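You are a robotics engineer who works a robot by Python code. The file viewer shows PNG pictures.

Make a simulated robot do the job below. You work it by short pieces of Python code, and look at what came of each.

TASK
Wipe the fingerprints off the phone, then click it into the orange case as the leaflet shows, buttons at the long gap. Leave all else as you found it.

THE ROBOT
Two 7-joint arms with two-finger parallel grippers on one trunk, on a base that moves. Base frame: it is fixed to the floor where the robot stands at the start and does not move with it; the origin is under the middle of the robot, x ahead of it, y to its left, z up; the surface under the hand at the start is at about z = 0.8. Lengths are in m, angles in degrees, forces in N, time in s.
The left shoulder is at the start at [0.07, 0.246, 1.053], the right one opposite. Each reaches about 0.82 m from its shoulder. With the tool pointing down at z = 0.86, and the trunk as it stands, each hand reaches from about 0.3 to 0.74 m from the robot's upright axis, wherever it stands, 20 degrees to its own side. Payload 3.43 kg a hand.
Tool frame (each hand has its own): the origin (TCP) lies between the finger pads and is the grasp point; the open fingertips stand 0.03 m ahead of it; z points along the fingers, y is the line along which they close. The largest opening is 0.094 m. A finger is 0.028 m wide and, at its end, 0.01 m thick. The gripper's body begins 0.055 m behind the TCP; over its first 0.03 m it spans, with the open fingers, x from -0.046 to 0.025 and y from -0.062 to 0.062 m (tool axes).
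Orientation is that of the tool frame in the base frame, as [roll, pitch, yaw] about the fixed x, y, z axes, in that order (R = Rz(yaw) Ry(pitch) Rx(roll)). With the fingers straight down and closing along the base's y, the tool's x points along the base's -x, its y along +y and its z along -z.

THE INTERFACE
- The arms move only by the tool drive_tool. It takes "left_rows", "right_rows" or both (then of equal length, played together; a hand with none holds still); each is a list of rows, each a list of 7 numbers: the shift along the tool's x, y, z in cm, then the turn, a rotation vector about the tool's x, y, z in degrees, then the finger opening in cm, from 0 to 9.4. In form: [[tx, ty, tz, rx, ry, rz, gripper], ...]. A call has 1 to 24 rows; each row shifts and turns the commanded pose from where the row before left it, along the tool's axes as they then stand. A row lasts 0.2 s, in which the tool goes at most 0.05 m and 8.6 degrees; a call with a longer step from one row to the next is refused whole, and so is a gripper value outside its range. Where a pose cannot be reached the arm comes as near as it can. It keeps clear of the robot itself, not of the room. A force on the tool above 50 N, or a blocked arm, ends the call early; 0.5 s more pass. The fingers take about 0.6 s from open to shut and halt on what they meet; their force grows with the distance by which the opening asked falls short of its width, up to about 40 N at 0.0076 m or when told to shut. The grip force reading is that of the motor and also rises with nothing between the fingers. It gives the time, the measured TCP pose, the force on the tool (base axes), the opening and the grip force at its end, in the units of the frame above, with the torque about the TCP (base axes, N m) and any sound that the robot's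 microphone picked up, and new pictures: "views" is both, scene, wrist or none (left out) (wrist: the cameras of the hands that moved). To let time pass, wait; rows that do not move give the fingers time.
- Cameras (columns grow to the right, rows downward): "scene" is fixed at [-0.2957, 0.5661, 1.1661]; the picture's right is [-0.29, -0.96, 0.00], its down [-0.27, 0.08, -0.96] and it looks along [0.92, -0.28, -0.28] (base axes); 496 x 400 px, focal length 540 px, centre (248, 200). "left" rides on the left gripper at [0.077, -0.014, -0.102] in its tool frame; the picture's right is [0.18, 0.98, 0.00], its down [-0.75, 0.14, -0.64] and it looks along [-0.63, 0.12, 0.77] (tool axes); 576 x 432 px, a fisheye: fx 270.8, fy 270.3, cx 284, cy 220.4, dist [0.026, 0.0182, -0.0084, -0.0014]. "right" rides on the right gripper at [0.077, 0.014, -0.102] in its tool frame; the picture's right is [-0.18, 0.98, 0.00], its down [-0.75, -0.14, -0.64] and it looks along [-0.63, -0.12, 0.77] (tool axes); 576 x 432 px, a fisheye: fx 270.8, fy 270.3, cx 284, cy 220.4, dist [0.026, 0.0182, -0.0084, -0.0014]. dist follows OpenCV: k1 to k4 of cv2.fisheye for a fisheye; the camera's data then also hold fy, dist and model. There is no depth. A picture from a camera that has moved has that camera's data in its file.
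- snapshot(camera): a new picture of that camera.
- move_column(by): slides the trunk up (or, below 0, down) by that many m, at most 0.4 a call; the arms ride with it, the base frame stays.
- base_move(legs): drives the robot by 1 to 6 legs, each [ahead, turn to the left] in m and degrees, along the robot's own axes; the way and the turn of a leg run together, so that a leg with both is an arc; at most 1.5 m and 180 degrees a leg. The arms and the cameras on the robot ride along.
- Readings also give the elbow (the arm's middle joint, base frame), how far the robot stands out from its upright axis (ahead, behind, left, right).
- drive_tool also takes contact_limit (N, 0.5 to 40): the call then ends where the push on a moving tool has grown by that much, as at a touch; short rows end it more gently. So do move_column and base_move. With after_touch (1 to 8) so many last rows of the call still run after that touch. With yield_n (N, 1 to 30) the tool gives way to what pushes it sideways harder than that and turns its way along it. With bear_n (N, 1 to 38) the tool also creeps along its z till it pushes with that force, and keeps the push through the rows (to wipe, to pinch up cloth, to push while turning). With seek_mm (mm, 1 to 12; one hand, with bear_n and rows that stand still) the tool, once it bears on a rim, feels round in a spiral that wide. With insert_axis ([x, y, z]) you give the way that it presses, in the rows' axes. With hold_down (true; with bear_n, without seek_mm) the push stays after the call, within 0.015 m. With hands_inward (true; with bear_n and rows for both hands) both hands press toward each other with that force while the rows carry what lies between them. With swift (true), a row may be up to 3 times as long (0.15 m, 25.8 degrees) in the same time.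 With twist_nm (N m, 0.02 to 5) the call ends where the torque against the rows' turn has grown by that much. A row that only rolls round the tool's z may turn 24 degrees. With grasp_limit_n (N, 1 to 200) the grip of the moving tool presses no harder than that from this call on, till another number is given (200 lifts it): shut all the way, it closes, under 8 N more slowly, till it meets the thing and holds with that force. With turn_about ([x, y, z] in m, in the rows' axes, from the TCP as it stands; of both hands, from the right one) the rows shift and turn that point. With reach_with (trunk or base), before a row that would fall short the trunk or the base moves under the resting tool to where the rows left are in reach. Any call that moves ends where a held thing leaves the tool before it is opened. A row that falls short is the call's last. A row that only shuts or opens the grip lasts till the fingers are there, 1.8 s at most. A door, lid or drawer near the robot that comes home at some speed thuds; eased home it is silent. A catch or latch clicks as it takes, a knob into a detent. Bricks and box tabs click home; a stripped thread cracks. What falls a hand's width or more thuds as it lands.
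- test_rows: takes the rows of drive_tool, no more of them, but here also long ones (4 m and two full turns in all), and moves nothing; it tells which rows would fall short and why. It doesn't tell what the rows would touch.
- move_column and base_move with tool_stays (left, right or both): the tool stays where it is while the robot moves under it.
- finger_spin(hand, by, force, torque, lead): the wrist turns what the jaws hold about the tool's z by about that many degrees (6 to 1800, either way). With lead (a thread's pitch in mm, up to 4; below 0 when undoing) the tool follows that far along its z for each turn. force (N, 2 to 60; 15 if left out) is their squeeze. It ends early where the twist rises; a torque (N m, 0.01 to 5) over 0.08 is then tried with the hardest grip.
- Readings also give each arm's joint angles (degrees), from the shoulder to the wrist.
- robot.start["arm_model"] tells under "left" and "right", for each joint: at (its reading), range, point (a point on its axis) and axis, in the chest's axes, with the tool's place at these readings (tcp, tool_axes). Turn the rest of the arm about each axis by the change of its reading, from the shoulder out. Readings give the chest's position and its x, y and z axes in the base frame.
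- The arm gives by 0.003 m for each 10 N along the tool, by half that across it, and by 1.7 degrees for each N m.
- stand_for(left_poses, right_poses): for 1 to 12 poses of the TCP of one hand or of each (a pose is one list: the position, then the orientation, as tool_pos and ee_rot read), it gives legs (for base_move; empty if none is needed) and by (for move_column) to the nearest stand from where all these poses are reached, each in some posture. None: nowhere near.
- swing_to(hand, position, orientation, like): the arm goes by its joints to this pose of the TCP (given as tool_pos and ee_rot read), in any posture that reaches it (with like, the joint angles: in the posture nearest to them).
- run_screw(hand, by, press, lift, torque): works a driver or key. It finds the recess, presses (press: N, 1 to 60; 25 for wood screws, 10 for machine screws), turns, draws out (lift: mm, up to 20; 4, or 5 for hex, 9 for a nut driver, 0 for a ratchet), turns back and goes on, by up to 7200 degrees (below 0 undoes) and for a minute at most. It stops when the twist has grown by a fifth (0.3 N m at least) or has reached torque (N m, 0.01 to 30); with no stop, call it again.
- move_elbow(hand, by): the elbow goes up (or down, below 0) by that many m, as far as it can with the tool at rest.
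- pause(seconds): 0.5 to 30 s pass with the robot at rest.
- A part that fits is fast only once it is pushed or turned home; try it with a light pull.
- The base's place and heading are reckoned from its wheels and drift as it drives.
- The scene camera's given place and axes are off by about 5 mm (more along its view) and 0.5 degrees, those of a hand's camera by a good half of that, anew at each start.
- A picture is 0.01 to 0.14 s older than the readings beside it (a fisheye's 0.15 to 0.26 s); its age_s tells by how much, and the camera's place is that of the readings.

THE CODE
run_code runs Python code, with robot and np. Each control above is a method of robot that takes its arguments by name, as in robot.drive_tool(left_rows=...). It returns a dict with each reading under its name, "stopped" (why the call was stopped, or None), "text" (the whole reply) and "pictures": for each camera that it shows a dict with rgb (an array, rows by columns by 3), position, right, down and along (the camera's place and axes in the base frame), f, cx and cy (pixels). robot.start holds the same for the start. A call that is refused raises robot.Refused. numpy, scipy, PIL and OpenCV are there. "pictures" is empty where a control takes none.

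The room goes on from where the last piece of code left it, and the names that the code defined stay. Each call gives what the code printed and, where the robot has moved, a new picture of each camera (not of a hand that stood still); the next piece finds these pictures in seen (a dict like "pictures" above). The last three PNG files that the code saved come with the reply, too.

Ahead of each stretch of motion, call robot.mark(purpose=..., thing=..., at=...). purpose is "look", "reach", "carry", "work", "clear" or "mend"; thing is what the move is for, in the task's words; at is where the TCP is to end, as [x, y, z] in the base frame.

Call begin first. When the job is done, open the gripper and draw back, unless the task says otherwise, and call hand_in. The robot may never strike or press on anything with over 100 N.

Request:
begin()

```text
The code runs in /workdir/runs/start0.
time_s: 0.0
left_tool_pos: [0.4114, 0.4297, 0.9677]
left_ee_rot: [179.9, 0.0, 180.0]
left_force: [0.4, -0.4, -0.4]
left_ft_torque: [0.0, -0.03, 0.0]
left_width: 0.0942
left_grip_force: 0.0
left_joint angles: [166.0, 2.8, -29.7, 112.0, 22.9, -63.9, -15.4]
left_elbow: [0.1628, 0.2745, 1.3258]
right_tool_pos: [0.5286, -0.3637, 0.9742]
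right_ee_rot: [179.9, 0.1, 179.9]
right_force: [-0.4, 0.3, -0.1]
right_ft_torque: [-0.01, 0.02, -0.01]
right_width: 0.094
right_grip_force: 0.0
right_joint angles: [149.9, -2.2, -20.8, 89.6, 34.3, -74.5, -2.6]
right_elbow: [0.2387, -0.2459, 1.2901]
trunk travel left (down, up): [-0.633, 0.207]
robot x, y, heading: [0.0054, -0.0002, 0.1]
stands out: [0.576, 0.272, 0.491, 0.425]
chest position: [0.0001, 0.0005, 1.0522]
chest axes: [[1.0, 0.0, -0.0001], [0.0, 1.0, 0.0], [0.0001, 0.0, 1.0]]
at 0 s; pictures: scene, right, left
```

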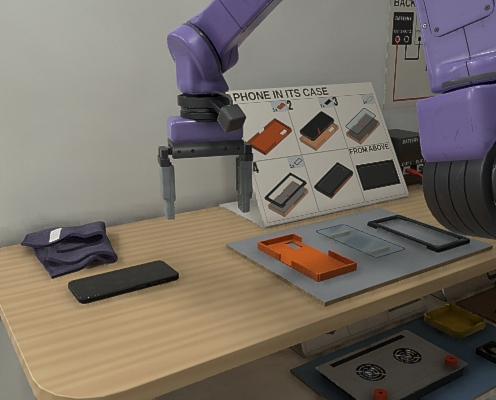

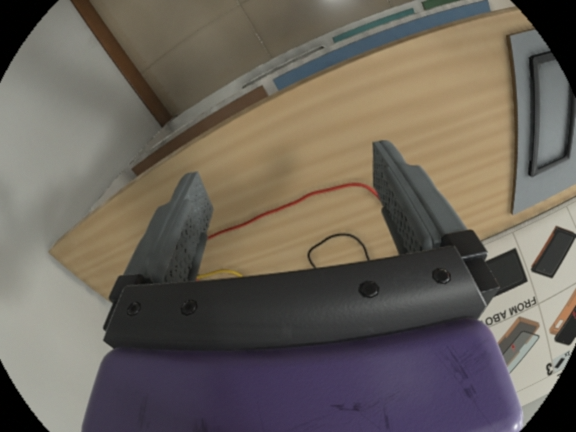

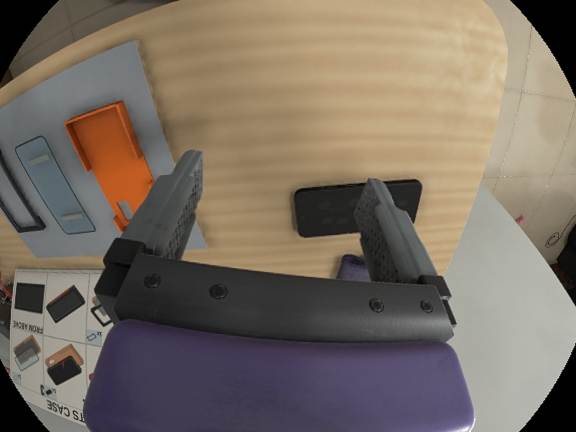

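```python
import cv2, json
from PIL import Image
print(robot.start.keys())
for k,p in robot.start['pictures'].items():
    print(k,{a:(b if a!='rgb' else b.shape) for a,b in p.items()})
print(robot.start['arm_model'])
def crop(img,x0,y0,x1,y1,s,name):
    c=np.ascontiguousarray(img[y0:y1,x0:x1])
    c=cv2.resize(c,None,fx=s,fy=s,interpolation=cv2.INTER_CUBIC)
    Image.fromarray(c).save(name)
P=robot.start['pictures']
crop(P['scene']['rgb'],220,75,420,235,6,'a.png')
crop(P['scene']['rgb'],220,195,496,315,5,'b.png')
crop(P['scene']['rgb'],0,200,220,320,5,'c.png')
```

```text
dict_keys(['stopped', 'text', 'time_s', 'left_tool_pos', 'left_ee_rot', 'left_force', 'left_ft_torque', 'left_width', 'left_grip_force', 'left_joint angles', 'left_elbow', 'right_tool_pos', 'right_ee_rot', 'right_force', 'right_ft_torque', 'right_width', 'right_grip_force', 'right_joint angles', 'right_elbow', 'trunk travel left (down, up)', 'robot x, y, heading', 'stands out', 'chest position', 'chest axes', 'pictures', 'arm_model'])
scene {'position': array([-0.2957,  0.5661,  1.1661]), 'right': array([-0.2871, -0.9579,  0.    ]), 'down': array([-0.2725,  0.0817, -0.9587]), 'along': array([ 0.9183, -0.2752, -0.2845]), 'f': 540.0, 'cx': 248.0, 'cy': 200.0, 'age_s': 0.035, 'rgb': (400, 496, 3)}
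right {'position': array([ 0.45  , -0.3495,  1.0776]), 'right': array([ 1.836e-01,  9.830e-01, -7.000e-04]), 'down': array([ 0.7532, -0.1402,  0.6426]), 'along': array([ 0.6316, -0.1185, -0.7662]), 'f': 270.8, 'cx': 284.0, 'cy': 220.4, 'fy': 270.3, 'dist': array([ 0.026 ,  0.0182, -0.0084, -0.0014]), 'model': 'fisheye', 'age_s': 0.217, 'rgb': (432, 576, 3)}
left {'position': array([0.3316, 0.4169, 1.069 ]), 'right': array([-0.1841,  0.9829, -0.    ]), 'down': array([0.753 , 0.141 , 0.6427]), 'along': array([ 0.6317,  0.1182, -0.7661]), 'f': 270.8, 'cx': 284.0, 'cy': 220.4, 'fy': 270.3, 'dist': array([ 0.026 ,  0.0182, -0.0084, -0.0014]), 'model': 'fisheye', 'age_s': 0.157, 'rgb': (432, 576, 3)}
{'left': {'at': [165.98, 2.82, -29.69, 112.01, 22.85, -63.87, -15.4], 'range': [[-66.0, 170.0], [-23.0, 147.0], [-147.0, 147.0], [2.0, 144.0], [-164.0, 164.0], [-164.0, 164.0], [-172.0, 172.0]], 'point': [[0.0699, 0.177, 0.0001], [0.0699, 0.2462, 0.0001], [0.0909, 0.2505, 0.0843], [0.1647, 0.2751, 0.2737], [0.254, 0.3291, 0.2357], [0.4099, 0.4292, 0.1038], [0.4099, 0.4293, 0.0488]], 'axis': [[0.0, -1.0, 0.0], [-0.9702, 0.0, 0.2422], [-0.2419, -0.0491, -0.9691], [-0.4909, 0.8677, 0.0785], [-0.6854, -0.4402, 0.5801], [0.2298, -0.8349, 0.5001], [-0.0004, -0.0002, 1.0]], 'slides': [False, False, False, False, False, False, False], 'tcp': [0.41, 0.4293, -0.0862], 'tool_axes': [[-1.0, -0.0001, -0.0004], [-0.0001, 1.0, 0.0002], [0.0004, 0.0002, -1.0]]}, 'right': {'at': [149.91, -2.17, -20.8, 89.56, 34.34, -74.5, -2.58], 'range': [[-66.0, 170.0], [-23.0, 147.0], [-147.0, 147.0], [2.0, 144.0], [-164.0, 164.0], [-164.0, 164.0], [-172.0, 172.0]], 'point': [[0.0699, -0.1771, 0.0001], [0.0699, -0.2463, 0.0001], [0.1134, -0.243, 0.0752], [0.2391, -0.2459, 0.2369], [0.3415, -0.2826, 0.2144], [0.5278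, -0.3633, 0.112], [0.5278, -0.3633, 0.057]], 'axis': [[0.0, -1.0, 0.0], [0.8653, 0.0, -0.5012], [0.5009, 0.0378, 0.8647], [0.2896, 0.9342, -0.2086], [0.8194, -0.3546, -0.4503], [-0.0388, -0.865, -0.5002], [0.0002, 0.0, -1.0]], 'slides': [False, False, False, False, False, False, False], 'tcp': [0.5279, -0.3633, -0.078], 'tool_axes': [[-1.0, 0.0, -0.0002], [0.0, 1.0, 0.0], [0.0002, 0.0, -1.0]]}}
at 0 s; pictures: a.png, b.png, c.png
```

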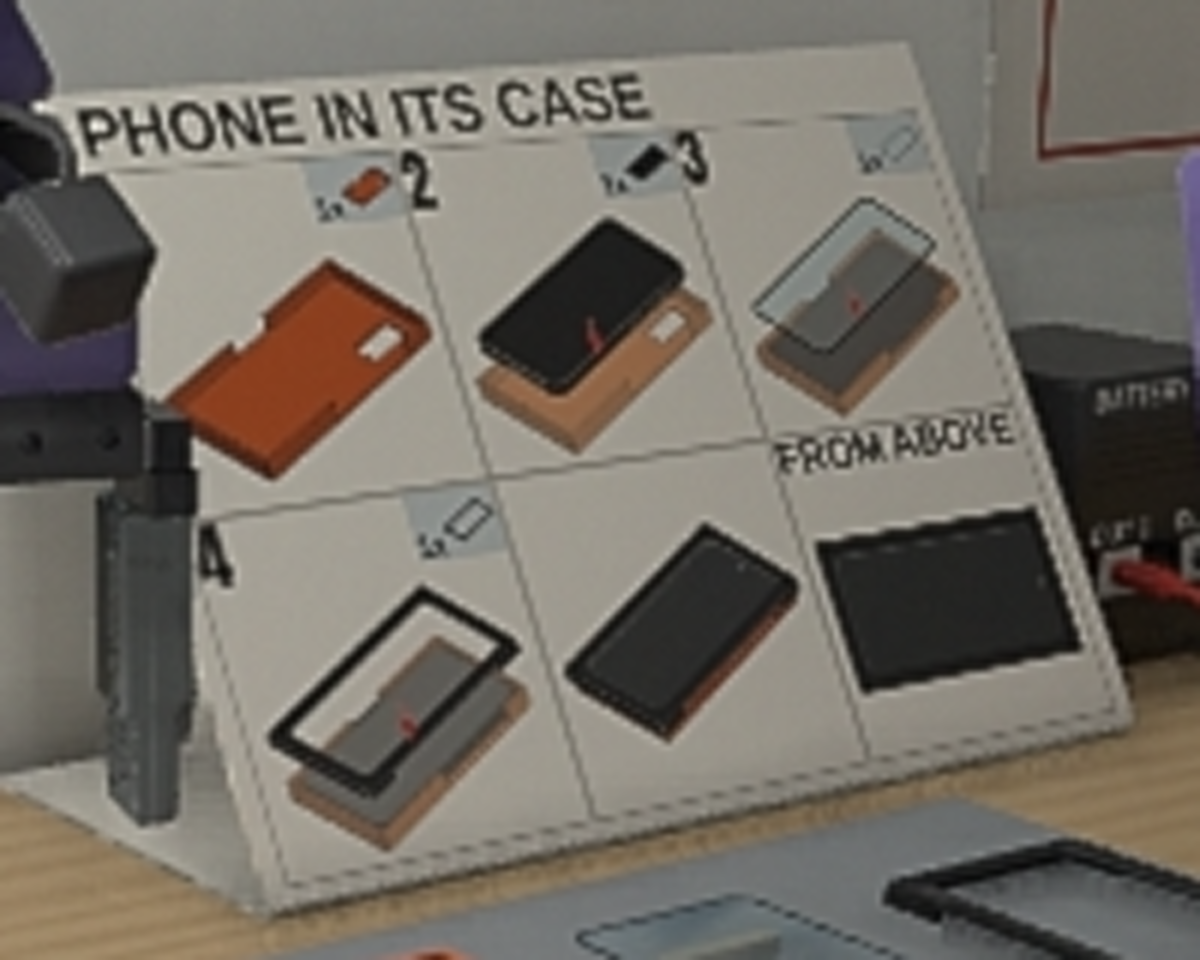

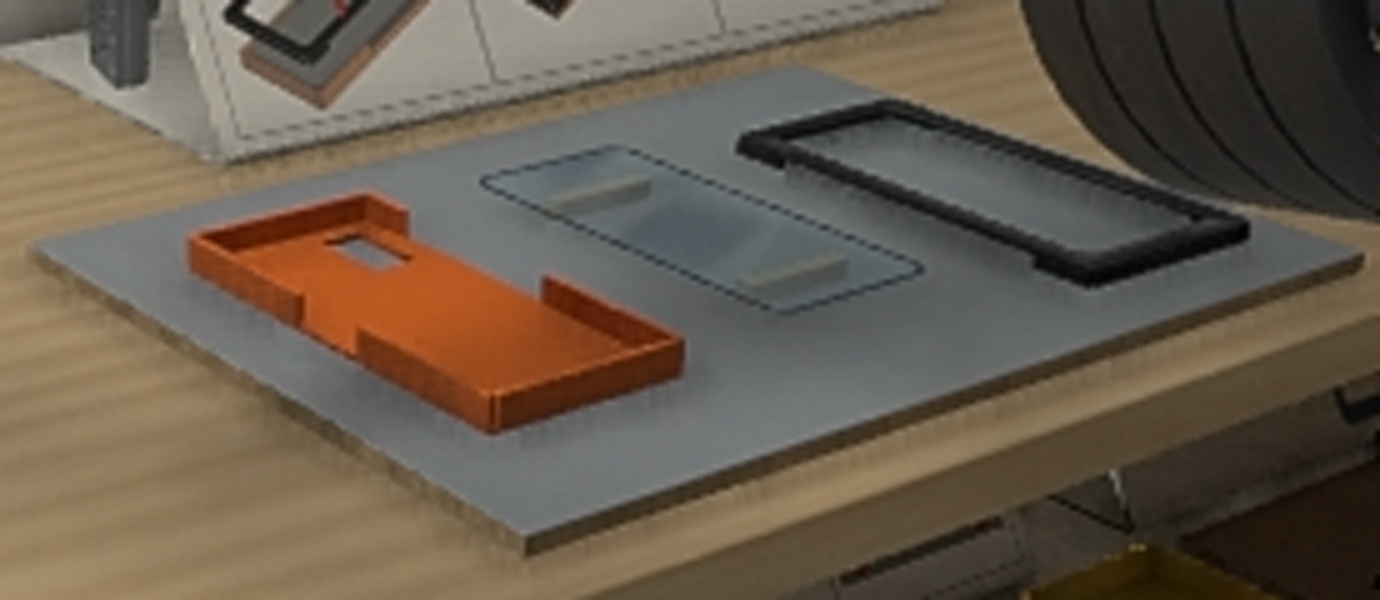

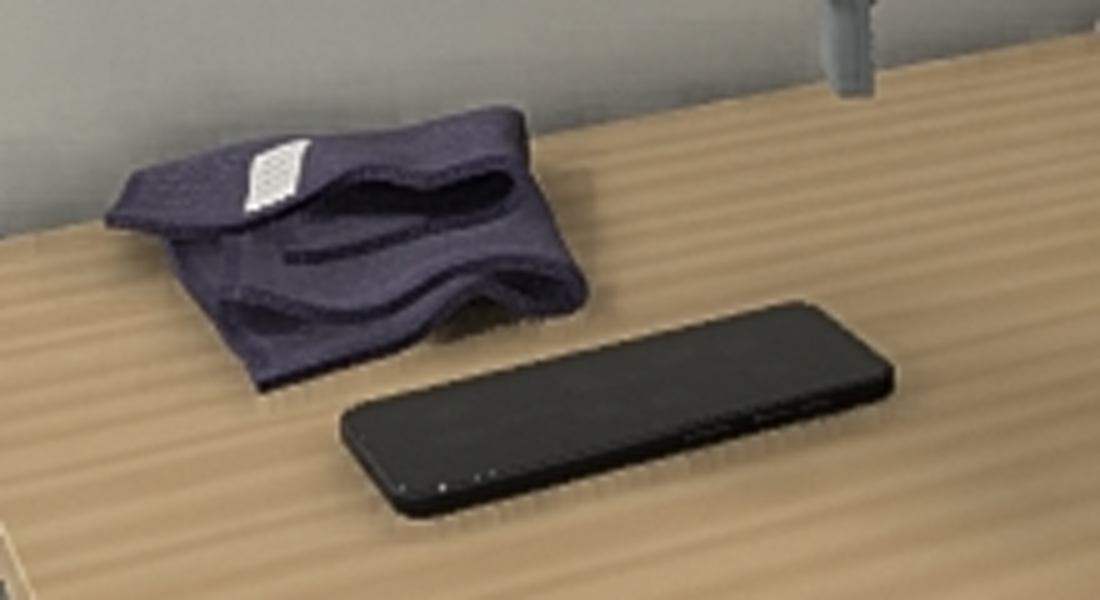

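```python
from scipy.spatial.transform import Rotation as Rot
def snap(cam,n=6):
    ims=[];p=None
    for i in range(n):
        r=robot.snapshot(camera=cam); p=r['pictures'][cam]; ims.append(p['rgb'].astype(np.float32))
    q=dict(p); q['avg']=np.mean(ims,0); q['rgb']=np.clip(q['avg'],0,255).astype(np.uint8); q['ims']=ims
    return q
def camR(p): return np.array([p['right'],p['down'],p['along']],float)
def proj(p,X):
    X=np.asarray(X,float); sh=X.shape[:-1]
    c=(X.reshape(-1,3)-p['position'])@camR(p).T
    if p.get('model')=='fisheye':
        r=np.hypot(c[:,0],c[:,1]); th=np.arctan2(r,c[:,2]); k=p['dist']
        td=th*(1+k[0]*th**2+k[1]*th**4+k[2]*th**6+k[3]*th**8)
        s=td/np.maximum(r,1e-12)
        uv=np.stack([p['f']*c[:,0]*s+p['cx'],p['fy']*c[:,1]*s+p['cy']],-1)
    else:
        uv=np.stack([p['f']*c[:,0]/c[:,2]+p['cx'],p['f']*c[:,1]/c[:,2]+p['cy']],-1)
    return uv.reshape(sh+(2,))
def ray(p,u,v):
    if p.get('model')=='fisheye':
        x=(u-p['cx'])/p['f']; y=(v-p['cy'])/p['fy']; td=np.hypot(x,y); th=td; k=p['dist']
        for i in range(20):
            th-= (th*(1+k[0]*th**2+k[1]*th**4+k[2]*th**6+k[3]*th**8)-td)/(1+3*k[0]*th**2+5*k[1]*th**4+7*k[2]*th**6+9*k[3]*th**8)
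        c=np.array([np.sin(th)*x/td,np.sin(th)*y/td,np.cos(th)])
    else:
        c=np.array([(u-p['cx'])/p['f'],(v-p['cy'])/p['f'],1.]); c/=np.linalg.norm(c)
    return c@camR(p)
def onz(p,u,v,z):
    d=ray(p,u,v); return p['position']+d*(z-p['position'][2])/d[2]
def tri(obs):
    A=np.zeros((3,3));b=np.zeros(3)
    for p,u,v in obs:
        d=ray(p,u,v); M=np.eye(3)-np.outer(d,d); A+=M; b+=M@p['position']
    X=np.linalg.solve(A,b)
    return X,[np.round(proj(p,X)-[u,v],1) for p,u,v in obs]
def topview(p,x0,x1,y0,y1,z,res=0.0004,name=None,gain=1,gamma=1,grid=0.02):
    # picture: up = +x, left = +y
    xs=np.arange(x1,x0,-res); ys=np.arange(y1,y0,-res)
    X,Y=np.meshgrid(xs,ys,indexing='ij')
    uv=proj(p,np.stack([X,Y,np.full_like(X,z)],-1)).astype(np.float32)
    src=p.get('avg',p['rgb']).astype(np.float32)
    im=cv2.remap(src,uv[...,0],uv[...,1],cv2.INTER_CUBIC)
    im=np.ascontiguousarray((np.clip(im*gain/255,0,1)**gamma*255).astype(np.uint8))
    if grid:
        for x in np.arange(np.ceil(x0/grid)*grid,x1,grid):
            r=int(round((x1-x)/res)); cv2.line(im,(0,r),(10,r),(255,0,0),1); cv2.putText(im,'%.2f'%x,(12,r+4),0,0.4,(255,0,0),1)
            for y in np.arange(np.ceil(y0/grid)*grid,y1,grid):
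                c=int(round((y1-y)/res)); cv2.circle(im,(c,r),1,(0,255,255),-1)
        for y in np.arange(np.ceil(y0/grid)*grid,y1,grid):
            c=int(round((y1-y)/res)); cv2.line(im,(c,0),(c,10),(255,0,0),1); cv2.putText(im,'%.2f'%y,(c-14,22),0,0.4,(255,0,0),1)
    if name: Image.fromarray(im).save(name)
    return im
def crop(p,x0,y0,x1,y1,s,name,gain=1,gamma=1):
    img=p.get('avg',p['rgb']).astype(np.float32) if isinstance(p,dict) else p.astype(np.float32)
    c=cv2.resize(np.ascontiguousarray(img[y0:y1,x0:x1]),None,fx=s,fy=s,interpolation=cv2.INTER_CUBIC)
    c=(np.clip(c*gain/255,0,1)**gamma*255).astype(np.uint8)
    if name: Image.fromarray(c).save(name)
    return c
S0=snap('scene',10); L0=snap('left',10); R0=snap('right',6)
print(np.std(S0['ims'],0).mean(), np.std(L0['ims'],0).mean())
crop(S0,60,250,190,310,10,'a.png',gain=2.5,gamma=0.8)
crop(L0,280,165,440,250,8,'b.png',gain=2.5,gamma=0.8)
crop(L0,0,30,230,270,5,'c.png')
```

```text
0.7139921 3.0425549
at 0 s; pictures: a.png, b.png, c.png
```

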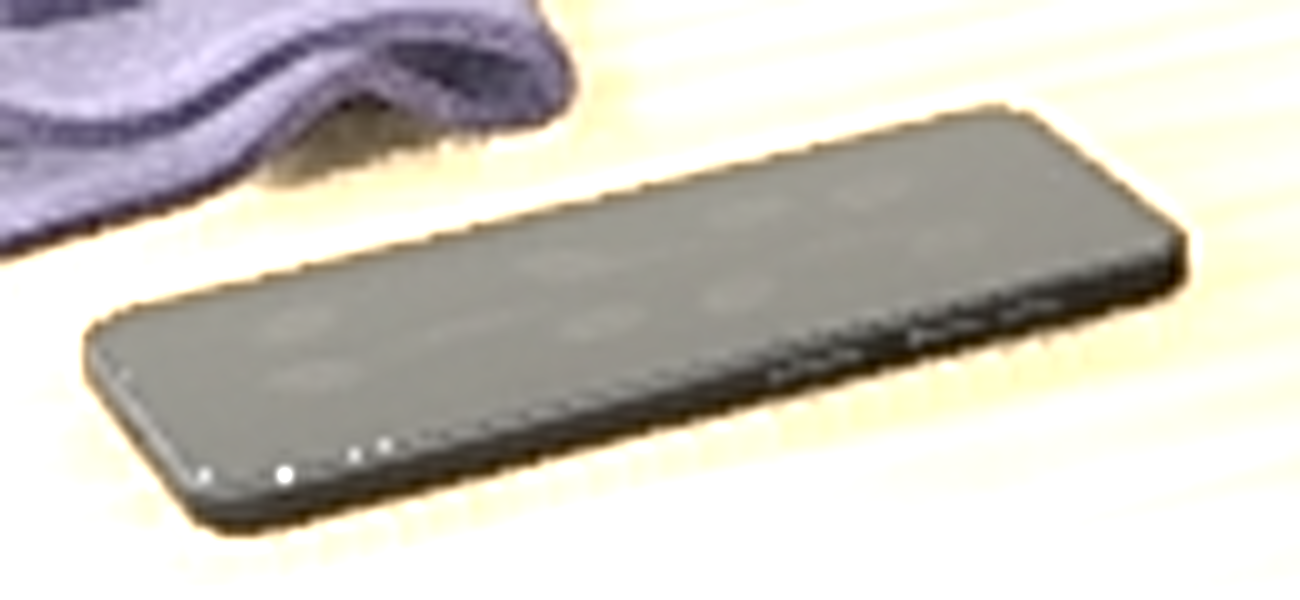

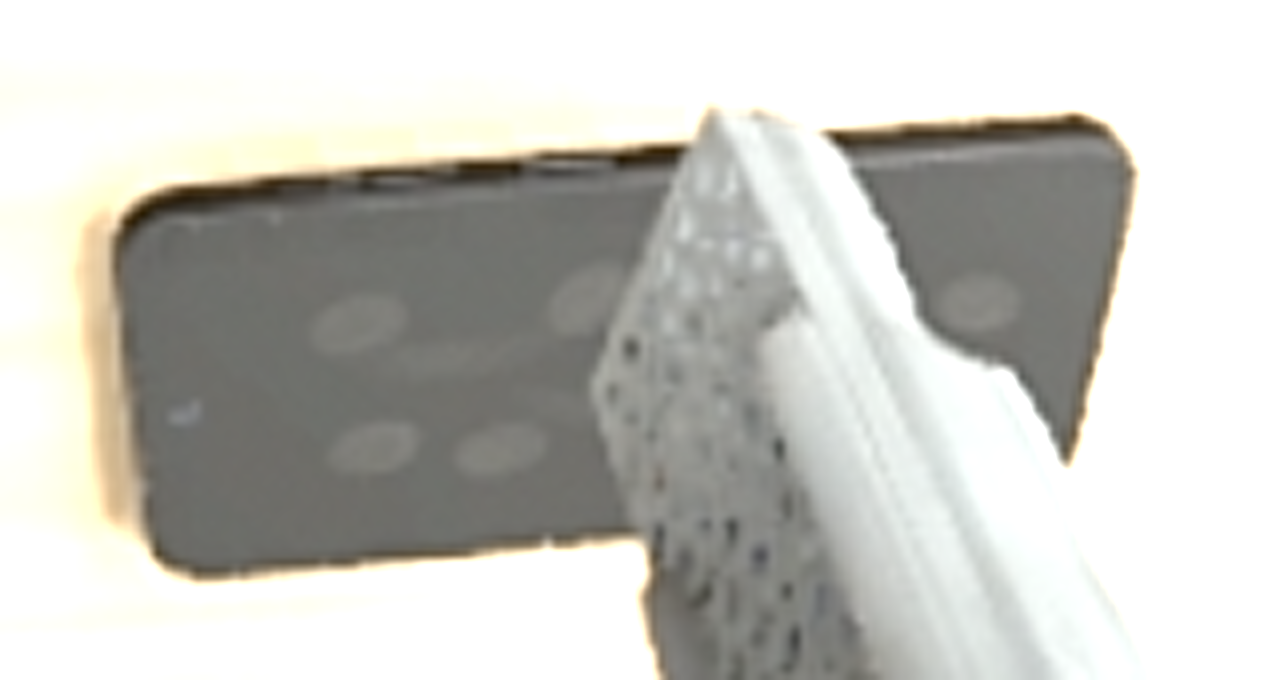

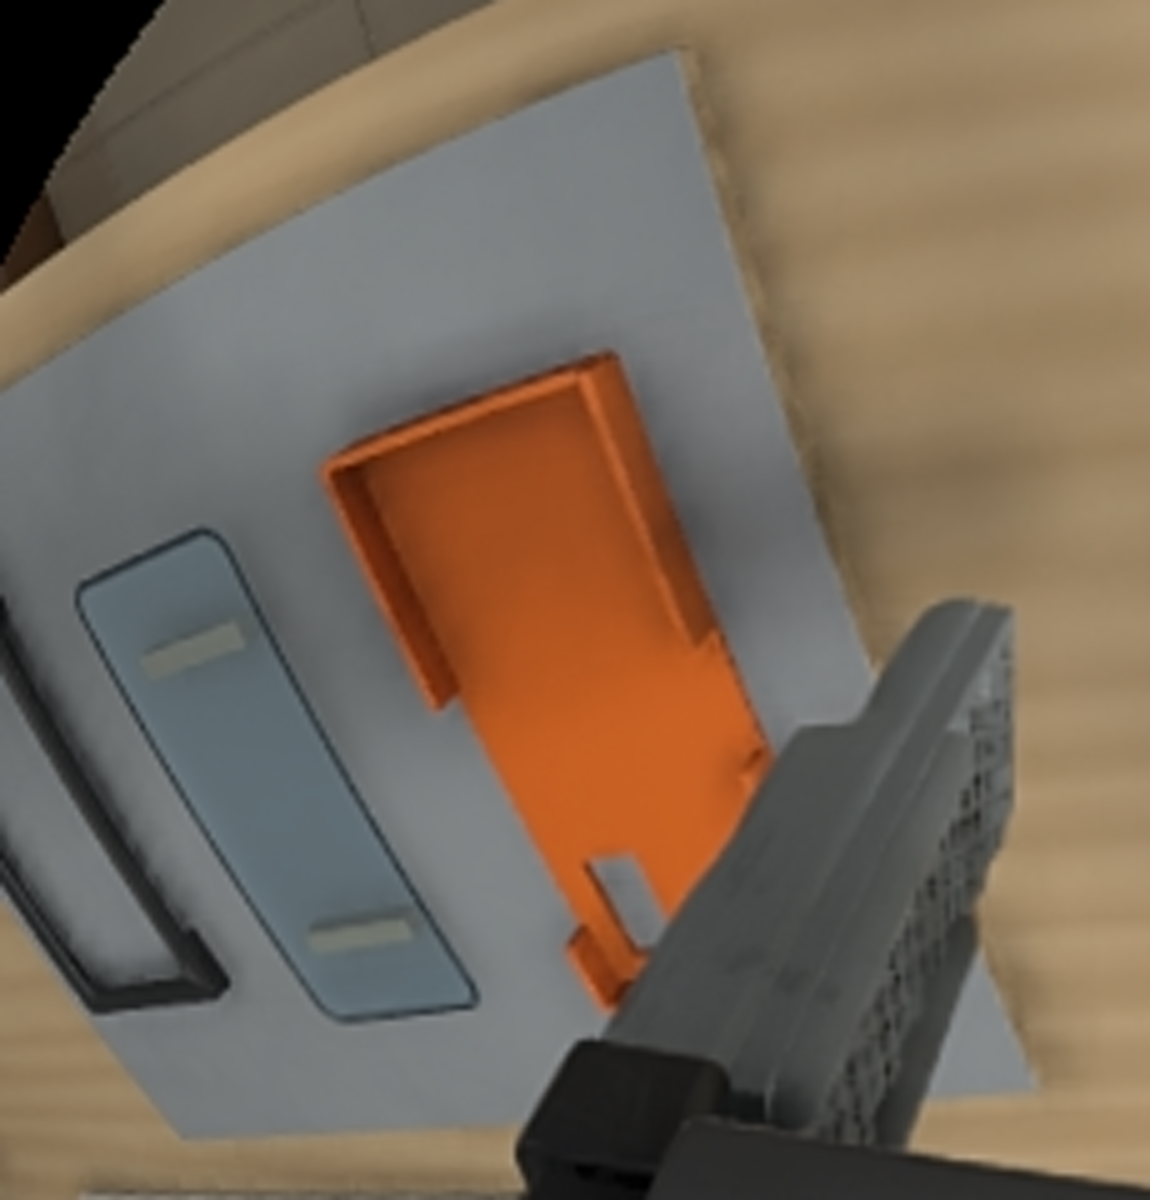

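```python
def sc(x,y,x0,y0,s): return (x0+(x+0.5)/s-0.5, y0+(y+0.5)/s-0.5)
# mat corners, case corners
pairs={'matNL':((527,537),(680,48)),'matFL':((30,245),(1037,1088)),'matFR':((797,62),(183,1139)),'caseNL':((497,395),(590,362)),'caseNR':((684,340),(320,467)),'caseFR':((372,194),(605,1012))}
for k,(a,b) in pairs.items():
    print(k,*tri([(S0,*sc(*a,220,195,5)),(L0,*sc(*b,0,30,5))]))
print('cam', *tri([(S0,*sc(1050,172,60,250,10)),(L0,*sc(185,412,280,165,8))]))
print('fp', *tri([(S0,*sc(868,192,60,250,10)),(L0,*sc(375,447,280,165,8))]))
print('fp', *tri([(S0,*sc(312,375,60,250,10)),(L0,*sc(977,302,280,165,8))]))
topview(L0,0.25,0.85,-0.1,0.72,0.8,0.0007,'a.png',grid=0.05)
topview(S0,0.25,0.85,-0.1,0.72,0.8,0.0007,'b.png',grid=0.05)
topview(R0,0.25,0.85,-0.5,0.32,0.8,0.0007,'c.png',grid=0.05)
```

```text
matNL [0.35209158 0.26325552 0.79790677] [array([-5.2,  2.6]), array([-8.1, -0.9])]
matFL [0.61313617 0.34845996 0.80629363] [array([-6. , -0.5]), array([-7.1, -3.2])]
matFR [ 0.7891281  -0.08047978  0.77934373] [array([-1.5,  2.4]), array([-2.3,  1.4])]
caseNL [0.41741537 0.24534889 0.81122045] [array([-5.4,  3. ]), array([-8.7, -0.3])]
caseNR [0.44777335 0.16097717 0.8070642 ] [array([-3.2,  2.8]), array([-5.4,  0.8])]
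caseFR [0.62302504 0.20723209 0.80197356] [array([-4.7,  2.4]), array([-6.4,  0.3])]
cam [0.52545954 0.46964015 0.81441063] [array([-4.5, -2. ]), array([-5.2, -4.2])]
fp [0.52476296 0.49904122 0.81586996] [array([-4.5, -2.6]), array([-5.1, -4.7])]
fp [0.48063792 0.58446208 0.81576252] [array([-3.6, -2.9]), array([-3.8, -4.2])]
at 0 s; pictures: a.png, b.png, c.png
```

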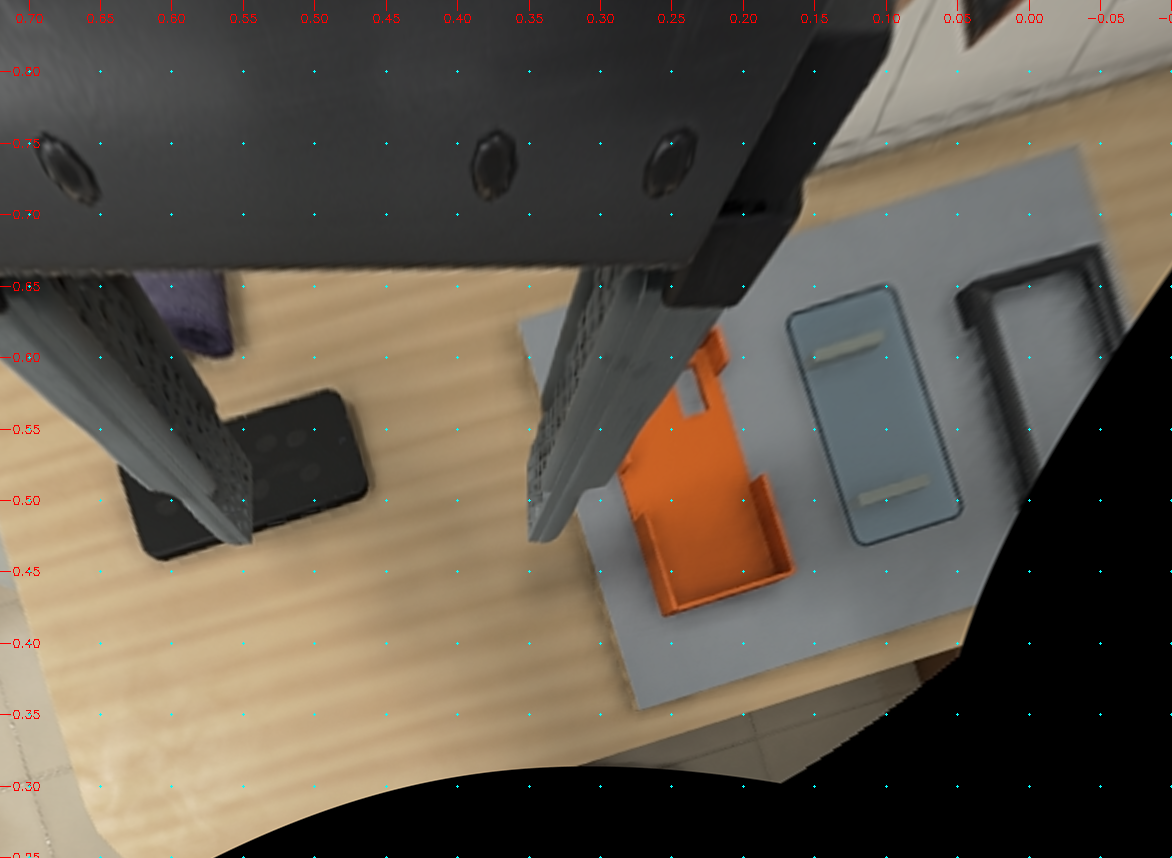

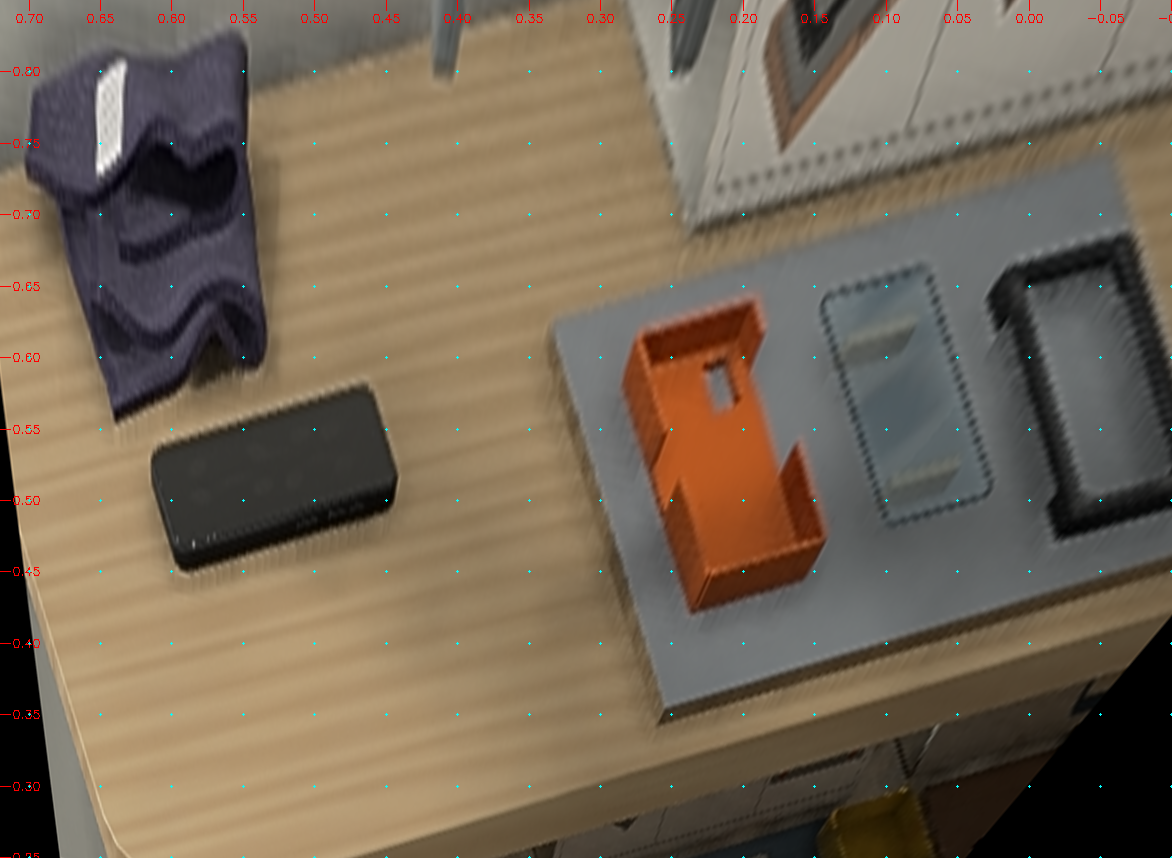

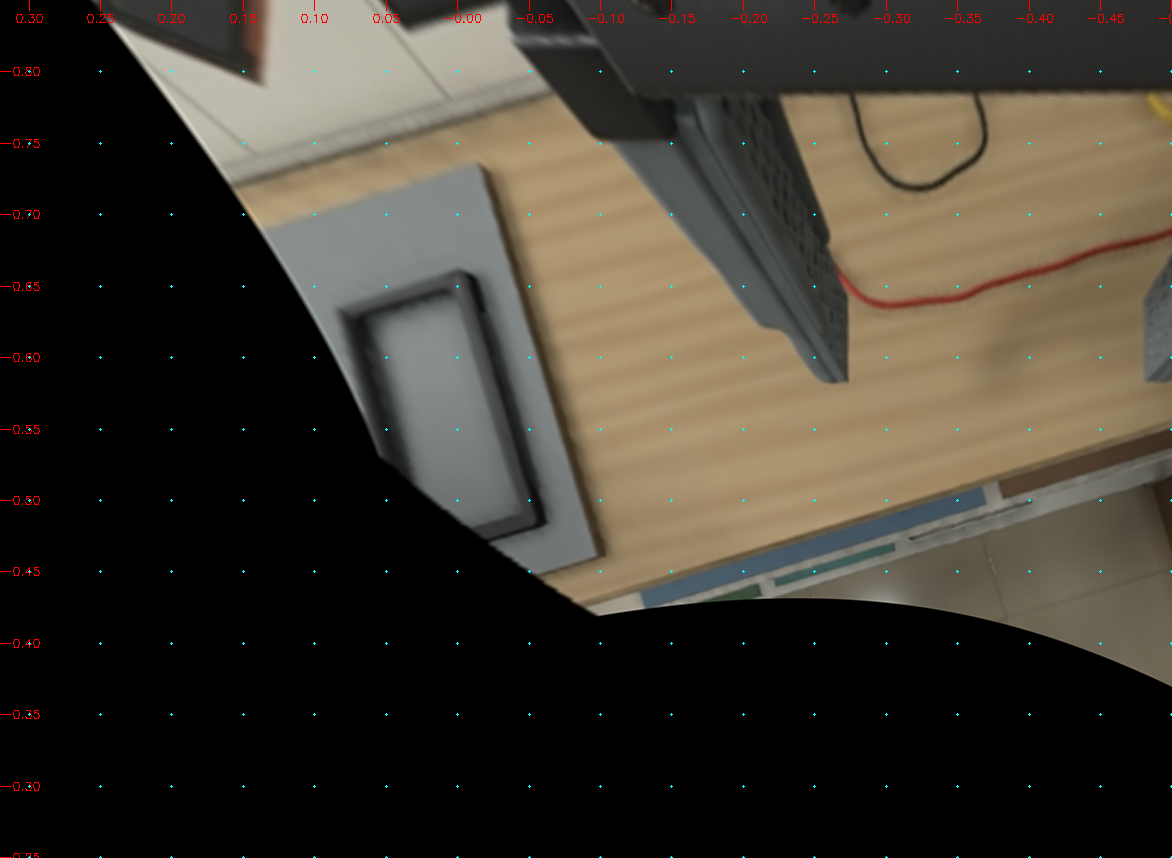

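```python
crop(S0,10,210,130,290,10,'a.png',gain=1.6,gamma=0.8)
def Rdown(yaw,tilt=0):
    # yaw 0: tool x = -X base, y=+Y, z down. tilt>0: fingers lean forward (toward heading)
    R=np.array([[-1,0,0],[0,1,0],[0,0,-1.]])
    return Rot.from_euler('z',yaw,degrees=True).as_matrix()@Rot.from_euler('y',-tilt,degrees=True).as_matrix()@R
def eul(R): return Rot.from_matrix(R).as_euler('xyz',degrees=True)
def pose(p,R): return [float(a) for a in list(p)+list(eul(R))]
for nm,p,R in [('cloth',[0.63,0.61,0.835],Rdown(16)),('cloth t15',[0.63,0.61,0.835],Rdown(16,15)),('cloth near',[0.60,0.59,0.835],Rdown(16)),('phone',[0.515,0.54,0.83],Rdown(-74)),('phone hi',[0.515,0.54,0.92],Rdown(-74)),('case',[0.52,0.235,0.84],Rdown(16)),('glass',[0.56,0.11,0.84],Rdown(16)),('frame',[0.56,0.0,0.84],Rdown(16)),('frame hi',[0.56,0.0,0.92],Rdown(16))]:
    r=robot.stand_for(left_poses=[pose(p,R)])
    print(nm,r['text'])
```

```text
cloth legs: [[0.0, 63.4], [0.1677, 0.0], [0.0, -78.4]]
by: 0.0
cloth t15 legs: [[0.0, 63.4], [0.1677, 0.0], [0.0, -63.4]]
by: 0.0
cloth near legs: [[0.0, 63.4], [0.1677, 0.0], [0.0, -63.4]]
by: 0.0
phone legs: [[0.0, -90.0], [-0.075, 0.0], [0.0, 90.0]]
by: 0.0
phone hi legs: [[0.0, -90.0], [-0.075, 0.0], [0.0, 90.0]]
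by: 0.0
case legs: []
by: 0.0
glass legs: []
by: 0.0
frame legs: [[0.075, 0.0]]
by: 0.0
frame hi legs: [[0.075, 0.0]]
by: 0.0
at 0 s; pictures: scene, a.png
```

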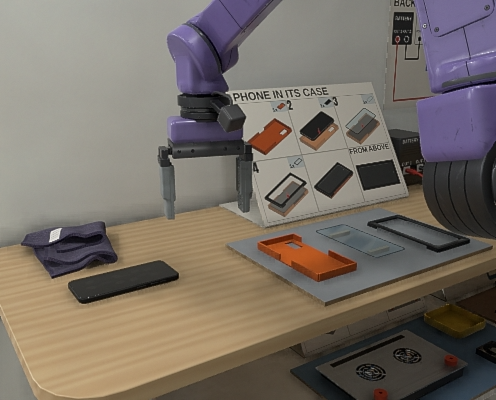

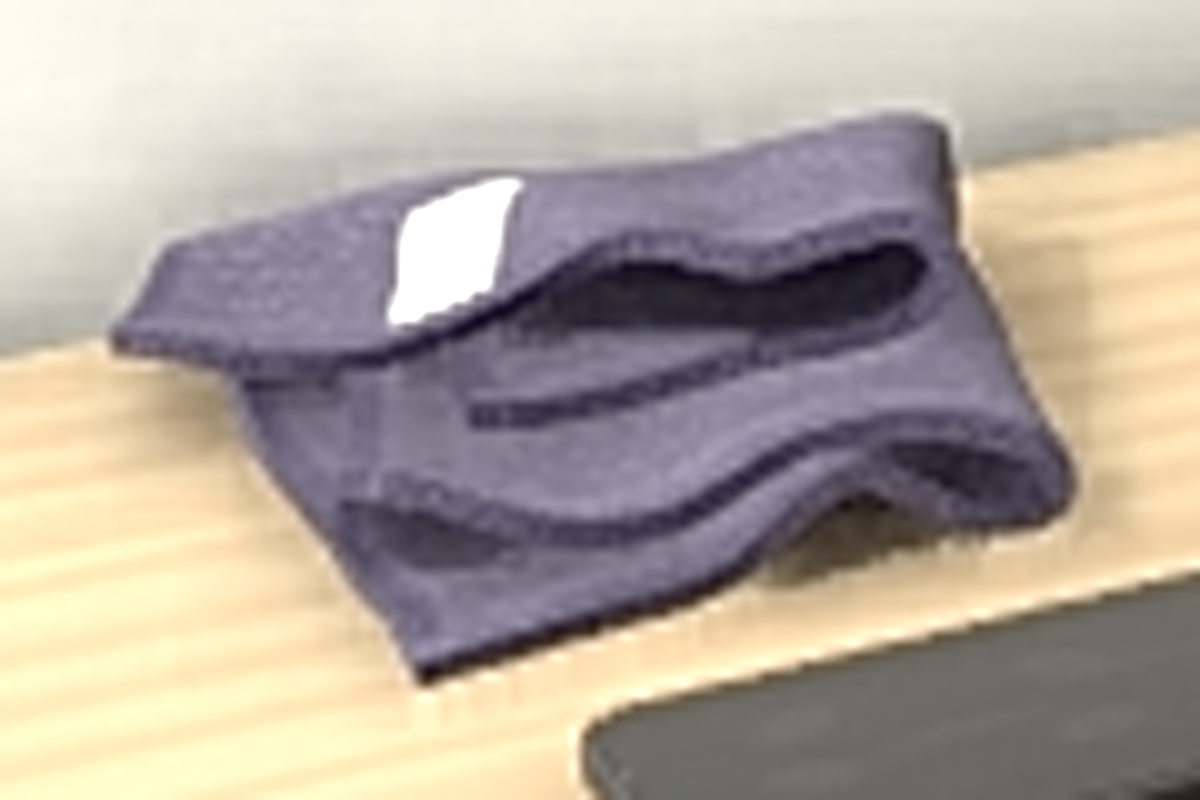

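```python
from scipy.optimize import least_squares
AM=robot.start['arm_model']
def fk(hand,q,full=False):
    m=AM[hand]; R=np.eye(3); t=np.zeros(3); pts=[]
    for i in range(7):
        a=np.array(m['axis'][i]); a=a/np.linalg.norm(a); p=np.array(m['point'][i])
        pts.append(R@p+t)
        Ri=cv2.Rodrigues(a*np.radians(q[i]-m['at'][i]))[0]
        t=R@(p-Ri@p)+t; R=R@Ri
    out=(R@np.array(m['tcp'])+t, R@np.array(m['tool_axes']).T)
    return out+(pts,) if full else out
def ik(hand,p,R,base=(0,0,0),cz=1.0522,q0=None):
    Rb=Rot.from_euler('z',base[2],degrees=True).as_matrix()
    pl=Rb.T@(np.array(p)-[base[0],base[1],cz]); Rl=Rb.T@R
    rg=np.array(AM[hand]['range']); q0=np.array(AM[hand]['at'] if q0 is None else q0,float)
    def f(q):
        a,b=fk(hand,q); return np.r_[(a-pl)*100,Rot.from_matrix(b@Rl.T).as_rotvec()*20,(q-q0)*0.0005]
    s=least_squares(f,np.clip(q0,rg[:,0]+2.1,rg[:,1]-2.1),bounds=(rg[:,0]+2,rg[:,1]-2))
    return s.x,np.linalg.norm(s.fun[:6])
T=[('cloth',[0.63,0.60,0.835],Rdown(16)),('wipeL',[0.49,0.61,0.84],Rdown(16)),('phone',[0.515,0.54,0.83],Rdown(-74)),('case',[0.52,0.235,0.84],Rdown(16)),('glass',[0.56,0.11,0.84],Rdown(16)),('frame',[0.56,0.0,0.84],Rdown(16)),('frame hi',[0.56,0.0,0.92],Rdown(16))]
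for base in [(0,0,0),(0.08,0.01,16),(0.10,0.02,16),(0.07,0.1,16),(0.05,0.2,16)]:
    print(base)
    for nm,p,R in T:
        q,e=ik('left',p,R,base); print('  ',nm,q.round(0),round(e,2))
print(robot.stand_for(left_poses=[pose(p,R) for n,p,R in T])['text'])
```

```text
(0, 0, 0)
   cloth [ 94.  31. -11.  11.  37. -92.  10.] 2.63
   wipeL [129.  30. -30.  66.  26. -67. -10.] 0.0
   phone [134.  34. -14.  74.   2. -62. -82.] 0.0
   case [140. -15.  -9.  99.  39. -52.  14.] 0.0
   glass [134. -21.   1.  82.  34. -59.  37.] 0.0
   frame [128. -21.  17.  69.  16. -66.  61.] 0.0
   frame hi [136. -21.  17.  68.  25. -76.  62.] 0.0
(0.08, 0.01, 16)
   cloth [ 93.  15.  -3.  11.  31. -96.  13.] 1.29
   wipeL [128.  14. -21.  73.  27. -63. -12.] 0.0
   phone [132.  20.  -3.  80.   2. -59. -82.] 0.0
   case [146. -21.  10. 101.  30. -49.  21.] 0.0
   glass [136. -21.  28.  84.   9. -58.  54.] 0.0
   frame [121. -21.  48.  69. -16. -72.  83.] 0.0
   frame hi [132. -21.  48.  68.  -3. -80.  81.] 0.0
(0.1, 0.02, 16)
   cloth [101.  13. -14.  25.  39. -91.   9.] 0.0
   wipeL [132.  13. -22.  81.  26. -59. -15.] 0.0
   phone [136.  21.  -3.  87.  -2. -55. -81.] 0.0
   case [149. -21.  13. 106.  29. -46.  21.] 0.0
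   glass [139. -21.  30.  88.   8. -55.  55.] 0.0
   frame [123. -21.  50.  73. -17. -70.  85.] 0.0
   frame hi [135. -21.  50.  72.  -3. -77.  82.] 0.0
(0.07, 0.1, 16)
   cloth [106.   3. -14.  36.  38. -84.  13.] 0.0
   wipeL [134.   3. -17.  88.  29. -56.  -9.] 0.0
   phone [135.  12.   2.  90.   1. -53. -74.] 0.0
   case [144. -21.  24.  95.  16. -51.  43.] 0.0
   glass [123. -21.  44.  69. -12. -70.  78.] 0.0
   frame [  86.  -21.   90.   56.  -62. -103.  109.] 2.08
   frame hi [  99.  -21.   90.   55.  -48. -106.  110.] 2.16
(0.05, 0.2, 16)
   cloth [111.  -8. -12.  45.  38. -79.  19.] 0.0
   wipeL [138.  -8. -11.  95.  32. -53.  -2.] 0.0
   phone [136.   1.   8.  93.   5. -51. -65.] 0.0
   case [131. -21.  39.  79.  -4. -62.  70.] 0.0
   glass [  87.  -21.   90.   52.  -62. -102.  105.] 2.34
   frame [ 85. -21.  90.  61. -72. -85. 107.] 9.09
   frame hi [ 98. -21.  90.  60. -58. -88. 107.] 9.12
legs: [[0.0, 45.0], [0.1061, 0.0], [0.0, -60.0]]
by: 0.0
at 0 s; pictures: scene
```

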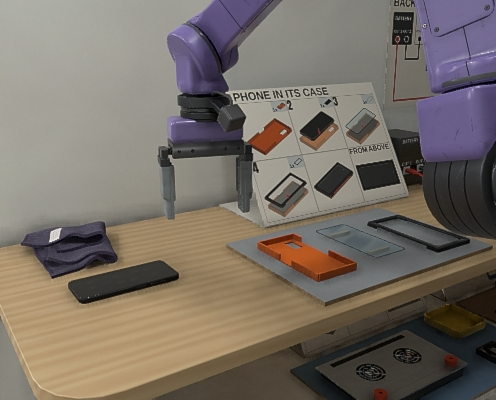

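```python
CMD={'left':[np.array([0.4102,0.4298,0.9665]),Rdown(0),9.4],'right':[np.array([0.528,-0.3633,0.9742]),Rdown(0),9.4]}
def mkrows(hand,poses):
    p,R,g=CMD[hand]; rows=[]
    for (p2,R2,g2) in poses:
        p2=np.array(p2,float)
        rows.append([float(a) for a in list(R.T@(p2-p)*100)+list(Rot.from_matrix(R.T@R2).as_rotvec(degrees=True))+[g2]])
        p,R=p2,R2
    return rows
for nm,p,R in [('cloth',[0.63,0.60,0.835],Rdown(16)),('cloth t10',[0.63,0.60,0.835],Rdown(16,10)),('cloth t20',[0.63,0.60,0.835],Rdown(16,20)),('cloth t30',[0.66,0.61,0.835],Rdown(16,30)),('cloth near',[0.60,0.585,0.835],Rdown(16))]+T[1:]:
    r=robot.test_rows(left_rows=mkrows('left',[(np.array(p)+[0,0,0.06],R,9),(p,R,9)]))
    print(nm,r['text'],ik('left',p,R)[0].round(0))
crop(R0,40,0,576,200,2.5,'a.png',gain=1.5,gamma=0.8)
crop(S0,270,270,496,400,5,'b.png',gain=1.8,gamma=0.8)
```

```text
cloth left hand would fall short: row 1, 2 (row 1: the arm is stretched; short by 0.038 m and 2.0 degrees; no clear posture reaches the last pose from here; it does with the base 0.1 m ahead and 0.0 to the left; it does with the tool turned by [26.0, -15.0, 0.0] degrees about the base axes; with reach_with the robot looks for a place from which the rows are in reach) [ 94.  31. -11.  11.  37. -92.  10.]
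cloth t10 left hand would fall short: row 1, 2 (row 1: the arm is stretched; short by 0.005 m and 0.0 degrees; no clear posture reaches the last pose from here; it does with the base 0.1 m ahead and 0.0 to the left; it does with the tool turned by [26.0, -15.0, 4.0] degrees about the base axes; with reach_with the robot looks for a place from which the rows are in reach) [ 93.  32. -13.  11.  40. -86.   6.]
cloth t20 every row is in reach [112.  29. -20.  44.  33. -56. -11.]
cloth t30 every row is in reach [110.  30. -17.  42.  34. -45. -19.]
cloth near every row is in reach [ 94.  32. -12.  11.  40. -99.  13.]
wipeL every row is in reach [129.  30. -30.  66.  26. -67. -10.]
phone every row is in reach [134.  34. -14.  74.   2. -62. -82.]
case every row is in reach [140. -15.  -9.  99.  39. -52.  14.]
glass every row is in reach [134. -21.   1.  82.  34. -59.  37.]
frame every row is in reach [128. -21.  17.  69.  16. -66.  61.]
frame hi every row is in reach [136. -21.  17.  68.  25. -76.  62.]
at 0 s; pictures: scene, a.png, b.png
```

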